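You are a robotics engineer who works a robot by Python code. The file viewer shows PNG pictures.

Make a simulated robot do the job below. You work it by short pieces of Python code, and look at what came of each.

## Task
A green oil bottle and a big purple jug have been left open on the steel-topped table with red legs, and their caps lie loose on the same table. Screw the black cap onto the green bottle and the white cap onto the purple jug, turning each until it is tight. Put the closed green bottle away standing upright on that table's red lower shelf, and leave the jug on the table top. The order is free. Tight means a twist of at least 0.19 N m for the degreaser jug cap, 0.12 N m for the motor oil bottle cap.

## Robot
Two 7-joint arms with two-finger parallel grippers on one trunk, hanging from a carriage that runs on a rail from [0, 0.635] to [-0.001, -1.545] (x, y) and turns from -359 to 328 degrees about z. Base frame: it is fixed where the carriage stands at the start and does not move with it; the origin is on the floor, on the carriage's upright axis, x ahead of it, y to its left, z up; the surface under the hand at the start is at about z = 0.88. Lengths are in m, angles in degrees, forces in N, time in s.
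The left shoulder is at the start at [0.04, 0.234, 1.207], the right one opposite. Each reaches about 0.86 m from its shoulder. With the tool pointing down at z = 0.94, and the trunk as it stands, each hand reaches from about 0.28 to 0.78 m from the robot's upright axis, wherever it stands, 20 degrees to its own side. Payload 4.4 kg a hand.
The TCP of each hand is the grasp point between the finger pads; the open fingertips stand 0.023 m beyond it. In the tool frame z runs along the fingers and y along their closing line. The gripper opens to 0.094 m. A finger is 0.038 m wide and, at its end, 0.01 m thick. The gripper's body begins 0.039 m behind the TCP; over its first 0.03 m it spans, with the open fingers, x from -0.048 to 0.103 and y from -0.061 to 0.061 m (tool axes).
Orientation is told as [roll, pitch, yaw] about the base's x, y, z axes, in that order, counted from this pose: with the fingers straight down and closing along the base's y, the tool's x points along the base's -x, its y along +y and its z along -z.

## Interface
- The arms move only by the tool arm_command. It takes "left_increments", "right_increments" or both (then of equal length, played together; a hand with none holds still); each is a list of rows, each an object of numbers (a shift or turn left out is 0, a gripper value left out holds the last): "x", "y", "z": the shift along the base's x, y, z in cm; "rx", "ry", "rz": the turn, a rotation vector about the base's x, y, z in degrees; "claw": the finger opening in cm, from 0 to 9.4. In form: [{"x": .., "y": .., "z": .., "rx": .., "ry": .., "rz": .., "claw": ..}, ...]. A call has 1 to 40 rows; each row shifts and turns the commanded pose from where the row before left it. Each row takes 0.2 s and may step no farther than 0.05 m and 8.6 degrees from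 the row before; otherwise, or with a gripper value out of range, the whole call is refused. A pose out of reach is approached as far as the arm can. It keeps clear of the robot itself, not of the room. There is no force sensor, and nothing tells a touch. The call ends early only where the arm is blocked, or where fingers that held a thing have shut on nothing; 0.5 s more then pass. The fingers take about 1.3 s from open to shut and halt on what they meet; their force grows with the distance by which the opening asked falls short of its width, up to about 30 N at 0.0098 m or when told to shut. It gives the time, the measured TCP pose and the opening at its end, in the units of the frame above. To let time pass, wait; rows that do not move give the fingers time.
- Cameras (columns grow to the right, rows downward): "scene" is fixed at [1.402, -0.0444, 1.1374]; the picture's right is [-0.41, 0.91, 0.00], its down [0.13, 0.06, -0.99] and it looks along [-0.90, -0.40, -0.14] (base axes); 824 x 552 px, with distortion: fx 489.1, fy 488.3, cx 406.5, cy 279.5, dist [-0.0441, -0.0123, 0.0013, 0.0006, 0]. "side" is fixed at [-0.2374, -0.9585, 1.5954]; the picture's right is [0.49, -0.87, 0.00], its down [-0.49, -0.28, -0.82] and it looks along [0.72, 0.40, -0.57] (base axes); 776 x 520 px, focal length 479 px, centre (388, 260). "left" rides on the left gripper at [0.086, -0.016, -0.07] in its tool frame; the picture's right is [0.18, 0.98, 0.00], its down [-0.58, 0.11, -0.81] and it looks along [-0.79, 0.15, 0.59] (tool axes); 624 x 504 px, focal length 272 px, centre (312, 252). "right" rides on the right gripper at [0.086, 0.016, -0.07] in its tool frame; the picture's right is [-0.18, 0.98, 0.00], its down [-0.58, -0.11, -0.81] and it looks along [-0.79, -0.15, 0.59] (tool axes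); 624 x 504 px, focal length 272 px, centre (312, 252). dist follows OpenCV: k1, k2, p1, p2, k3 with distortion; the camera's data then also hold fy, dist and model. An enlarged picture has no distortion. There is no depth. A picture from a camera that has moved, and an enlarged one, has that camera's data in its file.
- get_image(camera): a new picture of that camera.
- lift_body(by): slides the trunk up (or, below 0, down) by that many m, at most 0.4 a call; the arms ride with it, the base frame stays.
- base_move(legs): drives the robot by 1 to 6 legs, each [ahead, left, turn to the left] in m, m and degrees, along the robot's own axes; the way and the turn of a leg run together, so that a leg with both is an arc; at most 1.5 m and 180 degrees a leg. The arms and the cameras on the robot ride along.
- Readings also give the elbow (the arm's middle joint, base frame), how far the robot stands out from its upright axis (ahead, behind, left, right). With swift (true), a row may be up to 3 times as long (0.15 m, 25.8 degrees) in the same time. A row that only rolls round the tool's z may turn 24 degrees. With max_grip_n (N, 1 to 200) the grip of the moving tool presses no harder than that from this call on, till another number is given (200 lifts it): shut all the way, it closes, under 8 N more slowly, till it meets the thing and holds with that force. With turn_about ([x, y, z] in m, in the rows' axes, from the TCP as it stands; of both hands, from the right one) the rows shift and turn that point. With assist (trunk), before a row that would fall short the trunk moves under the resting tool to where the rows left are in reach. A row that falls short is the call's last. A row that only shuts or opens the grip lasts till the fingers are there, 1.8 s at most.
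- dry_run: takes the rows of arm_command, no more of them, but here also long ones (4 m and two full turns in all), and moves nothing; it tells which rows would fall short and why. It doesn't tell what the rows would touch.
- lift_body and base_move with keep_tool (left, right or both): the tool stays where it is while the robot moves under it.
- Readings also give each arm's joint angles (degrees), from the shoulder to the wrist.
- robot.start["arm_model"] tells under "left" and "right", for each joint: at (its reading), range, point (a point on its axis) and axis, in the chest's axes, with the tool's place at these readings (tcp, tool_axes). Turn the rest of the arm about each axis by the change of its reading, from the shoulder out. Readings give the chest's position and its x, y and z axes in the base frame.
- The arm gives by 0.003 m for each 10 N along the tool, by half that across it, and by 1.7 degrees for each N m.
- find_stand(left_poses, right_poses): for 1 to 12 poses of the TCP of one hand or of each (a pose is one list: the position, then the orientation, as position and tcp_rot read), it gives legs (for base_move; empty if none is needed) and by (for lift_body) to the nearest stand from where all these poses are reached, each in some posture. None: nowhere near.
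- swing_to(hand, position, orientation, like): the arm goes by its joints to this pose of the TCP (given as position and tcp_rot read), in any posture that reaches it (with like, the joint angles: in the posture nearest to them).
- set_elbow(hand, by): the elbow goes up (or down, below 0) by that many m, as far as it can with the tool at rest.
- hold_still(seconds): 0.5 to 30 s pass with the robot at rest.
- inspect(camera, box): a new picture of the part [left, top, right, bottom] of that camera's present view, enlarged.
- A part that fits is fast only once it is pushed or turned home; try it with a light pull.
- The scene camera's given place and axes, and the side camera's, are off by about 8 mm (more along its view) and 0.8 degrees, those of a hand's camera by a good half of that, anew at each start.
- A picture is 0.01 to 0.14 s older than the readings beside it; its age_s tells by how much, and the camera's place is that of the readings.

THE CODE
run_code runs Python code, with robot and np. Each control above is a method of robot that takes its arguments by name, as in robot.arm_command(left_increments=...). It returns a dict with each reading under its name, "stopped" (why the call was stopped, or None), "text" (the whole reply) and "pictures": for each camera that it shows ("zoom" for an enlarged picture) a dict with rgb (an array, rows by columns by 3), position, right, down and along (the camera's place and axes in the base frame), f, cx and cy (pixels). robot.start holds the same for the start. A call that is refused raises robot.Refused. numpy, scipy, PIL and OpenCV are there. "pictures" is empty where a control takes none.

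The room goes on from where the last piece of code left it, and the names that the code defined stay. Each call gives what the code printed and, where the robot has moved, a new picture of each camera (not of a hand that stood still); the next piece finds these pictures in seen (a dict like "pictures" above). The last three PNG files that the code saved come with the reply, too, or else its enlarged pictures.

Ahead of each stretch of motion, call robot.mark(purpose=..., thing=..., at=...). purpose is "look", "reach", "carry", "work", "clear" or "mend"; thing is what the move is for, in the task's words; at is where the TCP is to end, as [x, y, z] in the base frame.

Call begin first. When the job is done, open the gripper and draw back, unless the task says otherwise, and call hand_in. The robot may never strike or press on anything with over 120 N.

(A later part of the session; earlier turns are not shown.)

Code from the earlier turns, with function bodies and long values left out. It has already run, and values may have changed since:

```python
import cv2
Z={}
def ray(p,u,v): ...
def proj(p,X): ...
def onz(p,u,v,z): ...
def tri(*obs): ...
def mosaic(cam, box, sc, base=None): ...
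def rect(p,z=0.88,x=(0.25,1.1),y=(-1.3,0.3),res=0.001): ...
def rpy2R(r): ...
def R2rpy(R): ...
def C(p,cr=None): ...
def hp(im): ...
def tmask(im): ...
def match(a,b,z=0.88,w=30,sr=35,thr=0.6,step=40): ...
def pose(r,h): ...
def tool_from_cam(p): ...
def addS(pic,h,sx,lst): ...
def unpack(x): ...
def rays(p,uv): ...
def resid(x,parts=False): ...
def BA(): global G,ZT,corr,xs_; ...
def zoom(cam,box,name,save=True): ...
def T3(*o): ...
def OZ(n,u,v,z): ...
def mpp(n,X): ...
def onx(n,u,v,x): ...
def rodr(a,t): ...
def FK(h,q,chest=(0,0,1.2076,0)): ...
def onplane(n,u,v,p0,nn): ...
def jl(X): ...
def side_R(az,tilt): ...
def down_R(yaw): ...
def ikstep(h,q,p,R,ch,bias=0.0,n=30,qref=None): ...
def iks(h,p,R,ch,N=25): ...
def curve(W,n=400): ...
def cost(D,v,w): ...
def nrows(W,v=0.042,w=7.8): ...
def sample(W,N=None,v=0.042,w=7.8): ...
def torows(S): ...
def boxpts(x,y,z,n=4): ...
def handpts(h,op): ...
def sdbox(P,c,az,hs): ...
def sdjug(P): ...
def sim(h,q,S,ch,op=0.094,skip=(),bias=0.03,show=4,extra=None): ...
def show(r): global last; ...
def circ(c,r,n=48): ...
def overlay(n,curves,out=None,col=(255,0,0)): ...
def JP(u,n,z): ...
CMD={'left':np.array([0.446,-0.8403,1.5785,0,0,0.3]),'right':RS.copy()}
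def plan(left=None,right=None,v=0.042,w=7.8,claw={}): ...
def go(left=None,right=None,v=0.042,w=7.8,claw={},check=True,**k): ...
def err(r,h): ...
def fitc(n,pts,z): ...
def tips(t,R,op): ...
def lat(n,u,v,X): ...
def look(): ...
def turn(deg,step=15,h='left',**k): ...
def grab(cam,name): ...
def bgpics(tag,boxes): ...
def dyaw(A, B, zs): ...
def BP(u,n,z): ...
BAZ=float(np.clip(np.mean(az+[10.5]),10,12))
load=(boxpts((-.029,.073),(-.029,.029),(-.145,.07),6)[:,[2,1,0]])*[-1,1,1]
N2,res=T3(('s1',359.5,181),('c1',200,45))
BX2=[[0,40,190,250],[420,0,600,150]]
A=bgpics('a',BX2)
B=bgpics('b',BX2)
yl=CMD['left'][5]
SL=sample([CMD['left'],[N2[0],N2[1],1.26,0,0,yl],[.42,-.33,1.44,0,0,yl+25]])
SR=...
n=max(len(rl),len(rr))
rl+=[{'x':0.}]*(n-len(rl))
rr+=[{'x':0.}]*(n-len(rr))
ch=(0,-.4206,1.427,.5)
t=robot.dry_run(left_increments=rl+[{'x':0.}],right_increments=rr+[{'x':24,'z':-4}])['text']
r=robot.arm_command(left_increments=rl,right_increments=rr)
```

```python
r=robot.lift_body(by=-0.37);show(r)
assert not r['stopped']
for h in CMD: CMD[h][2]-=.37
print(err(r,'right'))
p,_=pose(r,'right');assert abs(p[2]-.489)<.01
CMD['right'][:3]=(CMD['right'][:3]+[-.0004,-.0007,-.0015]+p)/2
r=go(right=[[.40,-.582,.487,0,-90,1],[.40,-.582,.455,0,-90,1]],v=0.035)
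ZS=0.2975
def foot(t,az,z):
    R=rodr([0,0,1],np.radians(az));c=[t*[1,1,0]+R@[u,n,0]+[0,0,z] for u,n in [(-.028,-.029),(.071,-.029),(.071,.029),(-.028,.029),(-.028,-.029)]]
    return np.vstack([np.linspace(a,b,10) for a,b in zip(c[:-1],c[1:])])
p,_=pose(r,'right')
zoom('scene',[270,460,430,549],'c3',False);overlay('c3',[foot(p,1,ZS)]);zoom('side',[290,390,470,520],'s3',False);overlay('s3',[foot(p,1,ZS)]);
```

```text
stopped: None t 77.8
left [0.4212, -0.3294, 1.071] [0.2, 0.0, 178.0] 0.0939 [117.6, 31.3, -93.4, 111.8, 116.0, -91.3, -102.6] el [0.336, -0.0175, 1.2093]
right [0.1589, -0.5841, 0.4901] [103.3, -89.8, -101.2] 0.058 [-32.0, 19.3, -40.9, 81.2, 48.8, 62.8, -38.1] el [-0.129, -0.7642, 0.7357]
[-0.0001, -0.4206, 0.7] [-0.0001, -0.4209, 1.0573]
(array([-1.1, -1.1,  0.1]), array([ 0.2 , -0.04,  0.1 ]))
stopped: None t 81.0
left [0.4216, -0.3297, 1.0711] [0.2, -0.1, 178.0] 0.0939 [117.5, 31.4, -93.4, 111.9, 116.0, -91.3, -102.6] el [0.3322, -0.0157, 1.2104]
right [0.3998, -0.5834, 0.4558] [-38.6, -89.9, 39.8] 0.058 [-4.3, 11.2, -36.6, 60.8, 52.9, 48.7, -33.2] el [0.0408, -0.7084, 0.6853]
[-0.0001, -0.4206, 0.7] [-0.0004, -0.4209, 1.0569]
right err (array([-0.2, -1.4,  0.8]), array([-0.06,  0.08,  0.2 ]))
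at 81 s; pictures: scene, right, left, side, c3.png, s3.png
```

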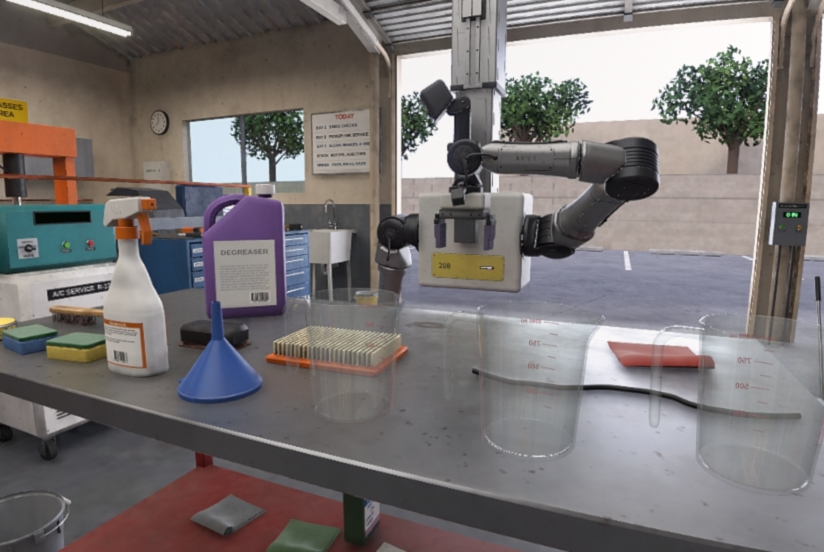

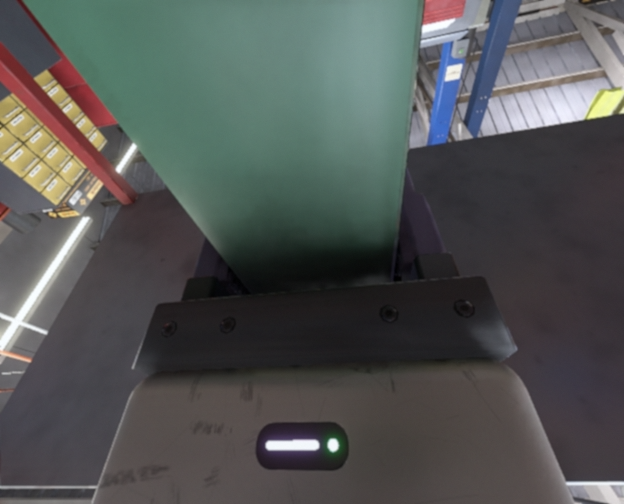

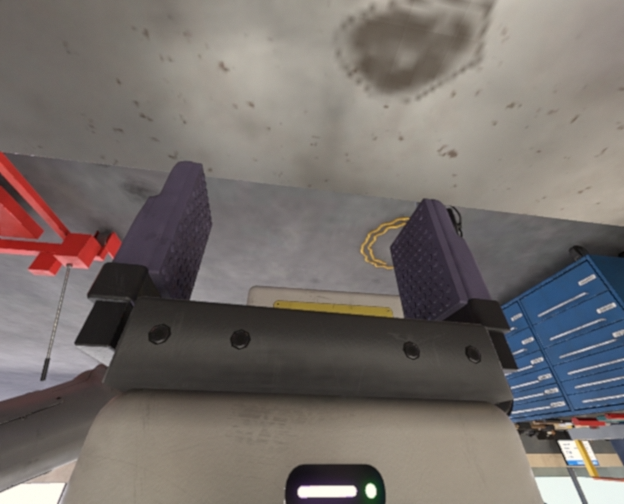

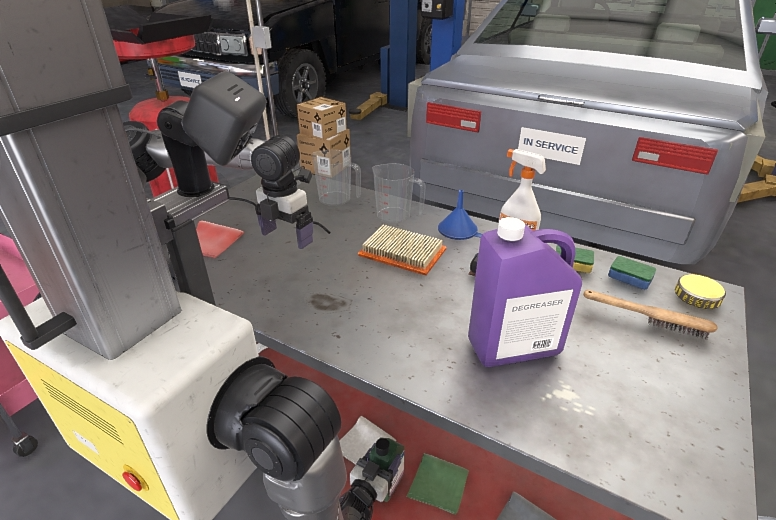

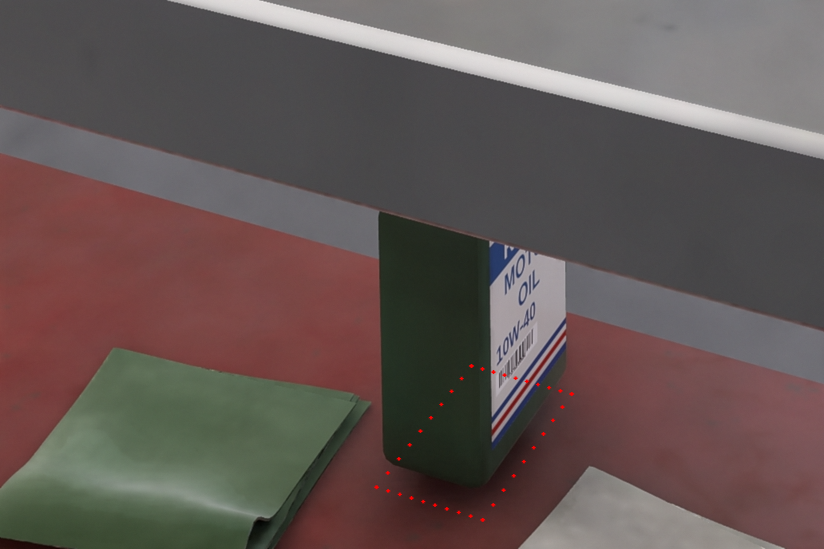

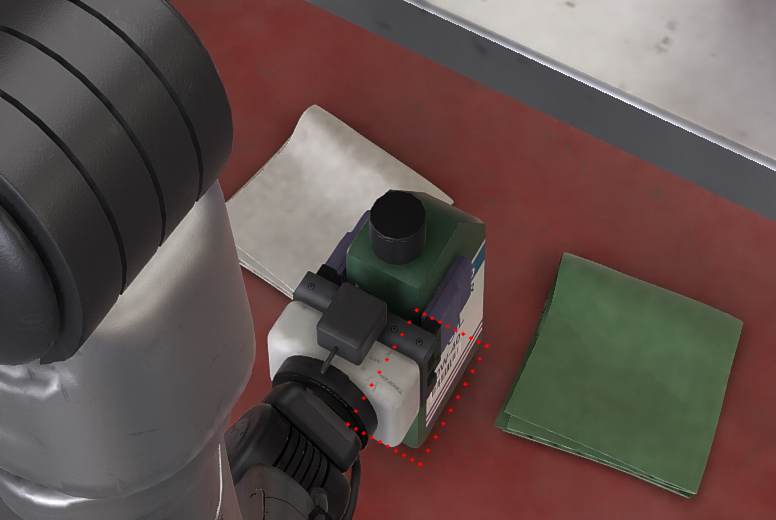

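```python
Z['c3a']=Z['c3']
r=go(right=[[.40,-.582,.4405,0,-90,1]],v=0.005)
zoom('scene',[270,460,430,549],'c3',True)
a=cv2.cvtColor(Z['c3a']['rgb'],cv2.COLOR_RGB2GRAY);b=cv2.cvtColor(Z['c3']['rgb'],cv2.COLOR_RGB2GRAY)
m=cv2.matchTemplate(b,a[290:400,495:560],cv2.TM_CCOEFF_NORMED);loc=cv2.minMaxLoc(m)[3]
uv=proj(C('c3'),np.array([[.425,-.554,.36],[.425,-.554,.35]]));print(loc,'moved mm',(loc[1]-290)/(uv[1,1]-uv[0,1])*10)
```

```text
stopped: None t 82.3
left [0.4217, -0.3301, 1.0709] [0.2, -0.1, 178.0] 0.0939 [117.5, 31.4, -93.5, 111.9, 115.9, -91.2, -102.5] el [0.334, -0.0133, 1.2092]
right [0.4009, -0.5812, 0.4461] [-175.8, -89.3, 176.9] 0.0576 [-2.5, 10.1, -37.6, 56.0, 51.5, 51.4, -30.4] el [0.0509, -0.7021, 0.6847]
[-0.0001, -0.4206, 0.7] [-0.0003, -0.4212, 1.0573]
right err (array([0.9, 0.8, 5.6]), array([-0.04, -0.7 ,  0.1 ]))
(495, 310) moved mm 10.746960890330918
at 82 s; pictures: scene, right, side, c3.png
```

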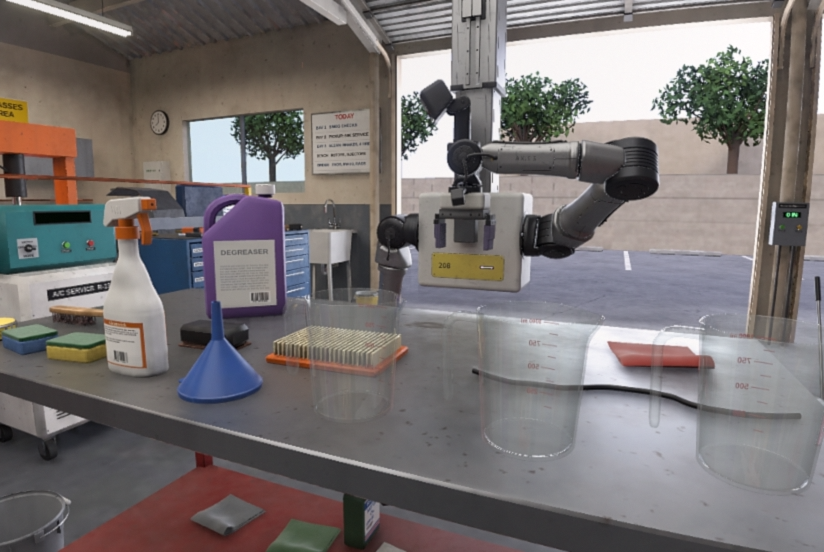

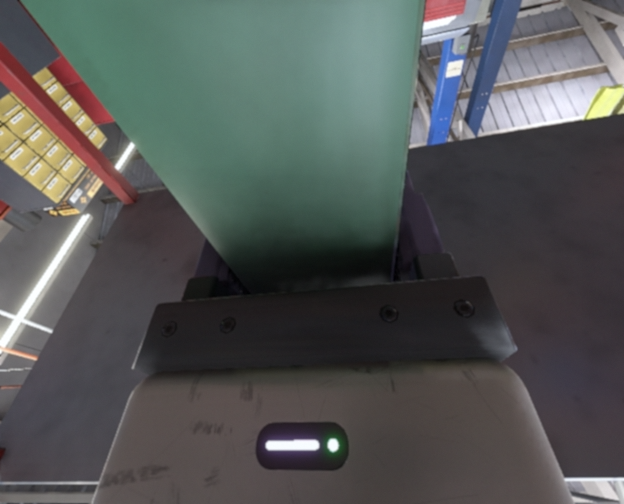

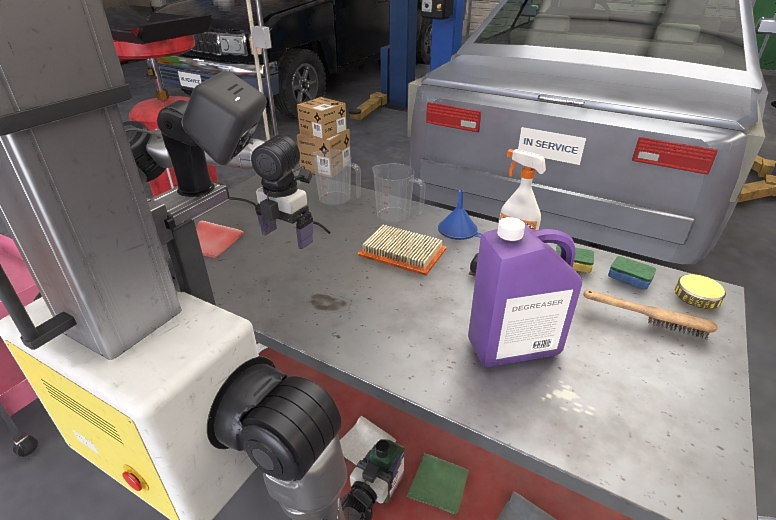

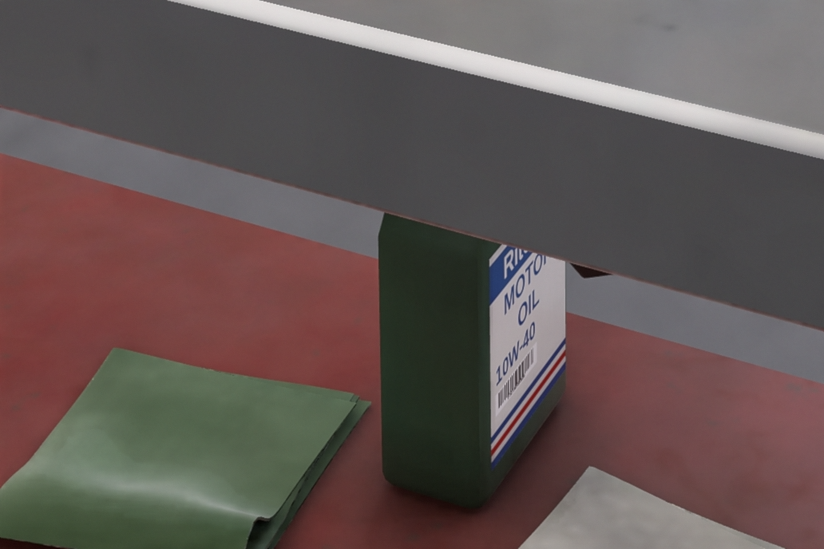

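```python
robot.mark(purpose='clear',thing='closed green oil bottle',at=[.21,-.585,.48])
r=robot.arm_command(right_increments=[{'claw':9.4}]);show(r)
assert r['right_opening']>.085
r=go(right=[[.30,-.584,.445,0,-90,1],[.21,-.585,.48,0,-90,1]],v=0.035)
zoom('side',[310,400,480,520],'s3');zoom('scene',[270,460,430,549],'c3');zoom('side',[440,200,620,380],'s4');
```

```text
stopped: None t 84.1
left [0.4221, -0.3298, 1.0713] [0.2, 0.0, 178.0] 0.0939 [117.5, 31.4, -93.4, 111.9, 116.0, -91.3, -102.6] el [0.3327, -0.015, 1.2108]
right [0.4007, -0.5831, 0.4404] [-119.6, -89.6, 120.5] 0.0937 [-2.1, 9.9, -37.9, 54.5, 51.3, 51.8, -29.8] el [0.0506, -0.6986, 0.6843]
[-0.0001, -0.4206, 0.7] [0.0001, -0.421, 1.0569]
stopped: None t 86.3
left [0.422, -0.3298, 1.0713] [0.2, 0.0, 178.1] 0.0939 [117.6, 31.4, -93.4, 111.9, 116.0, -91.3, -102.6] el [0.3327, -0.015, 1.2108]
right [0.2109, -0.5848, 0.4807] [-122.5, -89.7, 123.6] 0.0937 [-26.7, 17.6, -39.5, 78.8, 50.9, 59.4, -38.5] el [-0.1017, -0.7508, 0.7251]
[-0.0001, -0.4207, 0.7] [0.0, -0.421, 1.0569]
right err (array([0.9, 0.2, 0.7]), array([-0.25, -0.17,  0.1 ]))
at 86 s; pictures: scene, right, side, s3.png, c3.png, s4.png
```

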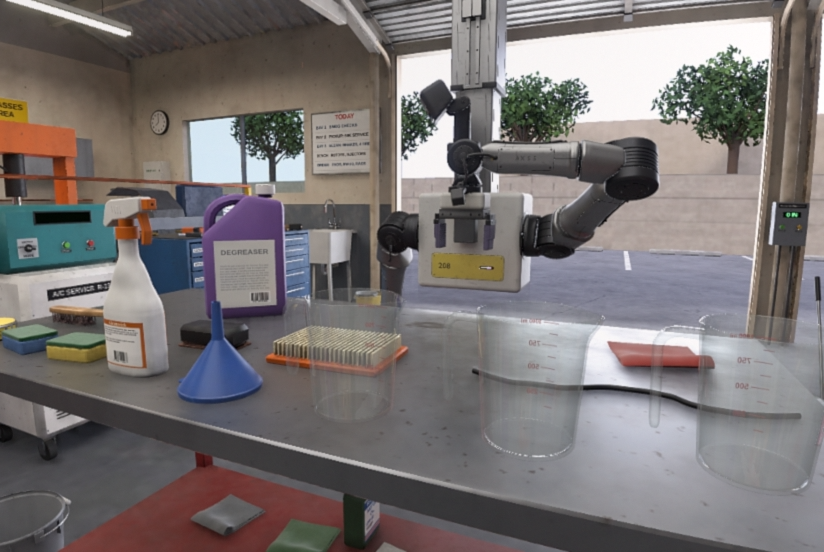

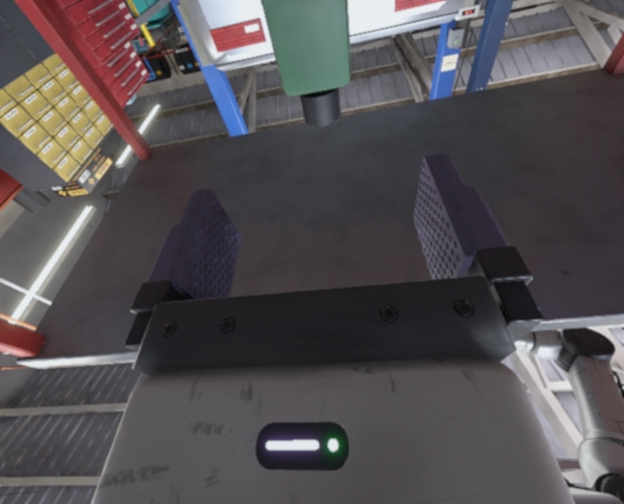

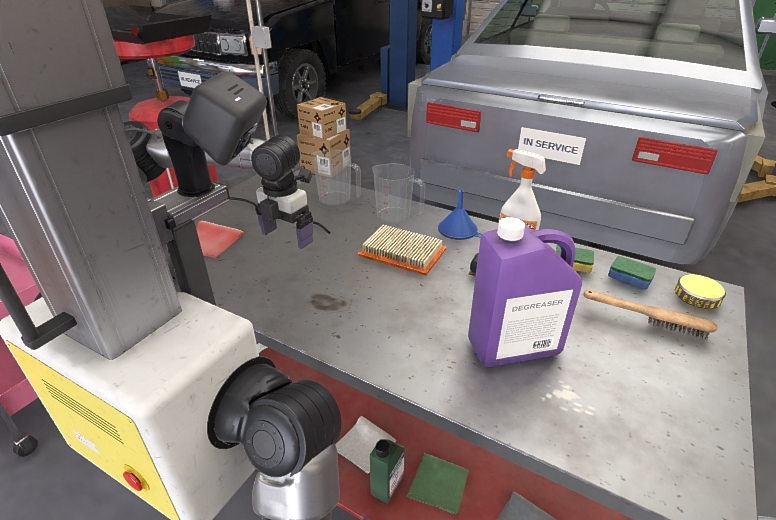

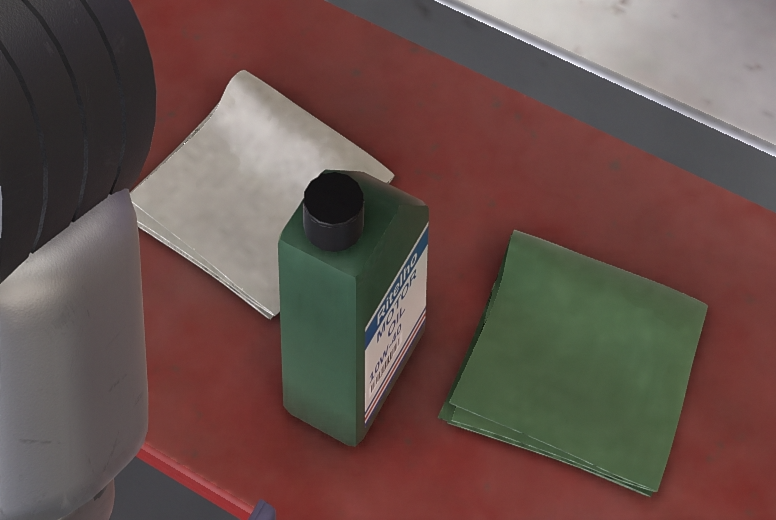

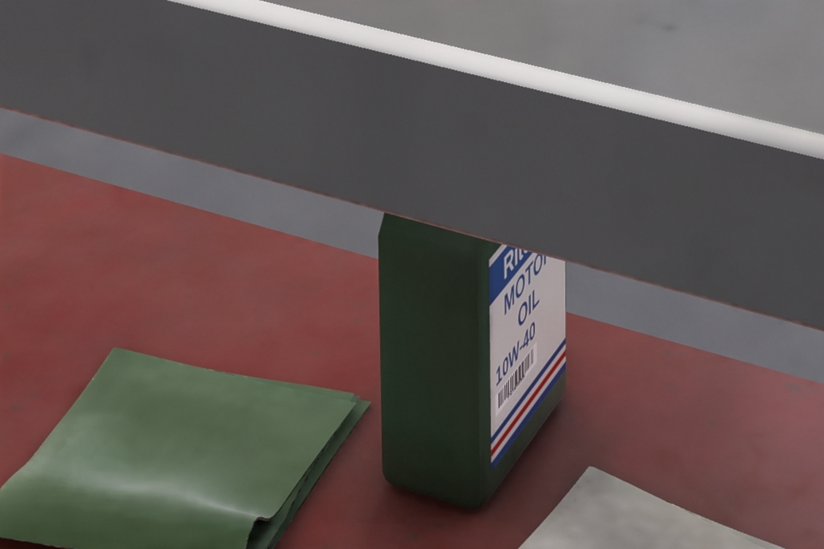

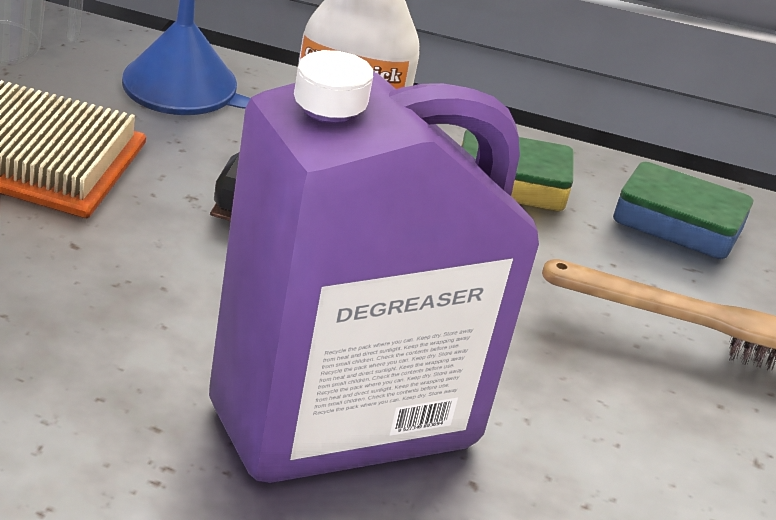

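Request:
hand_in()

```text
Handed in.
```

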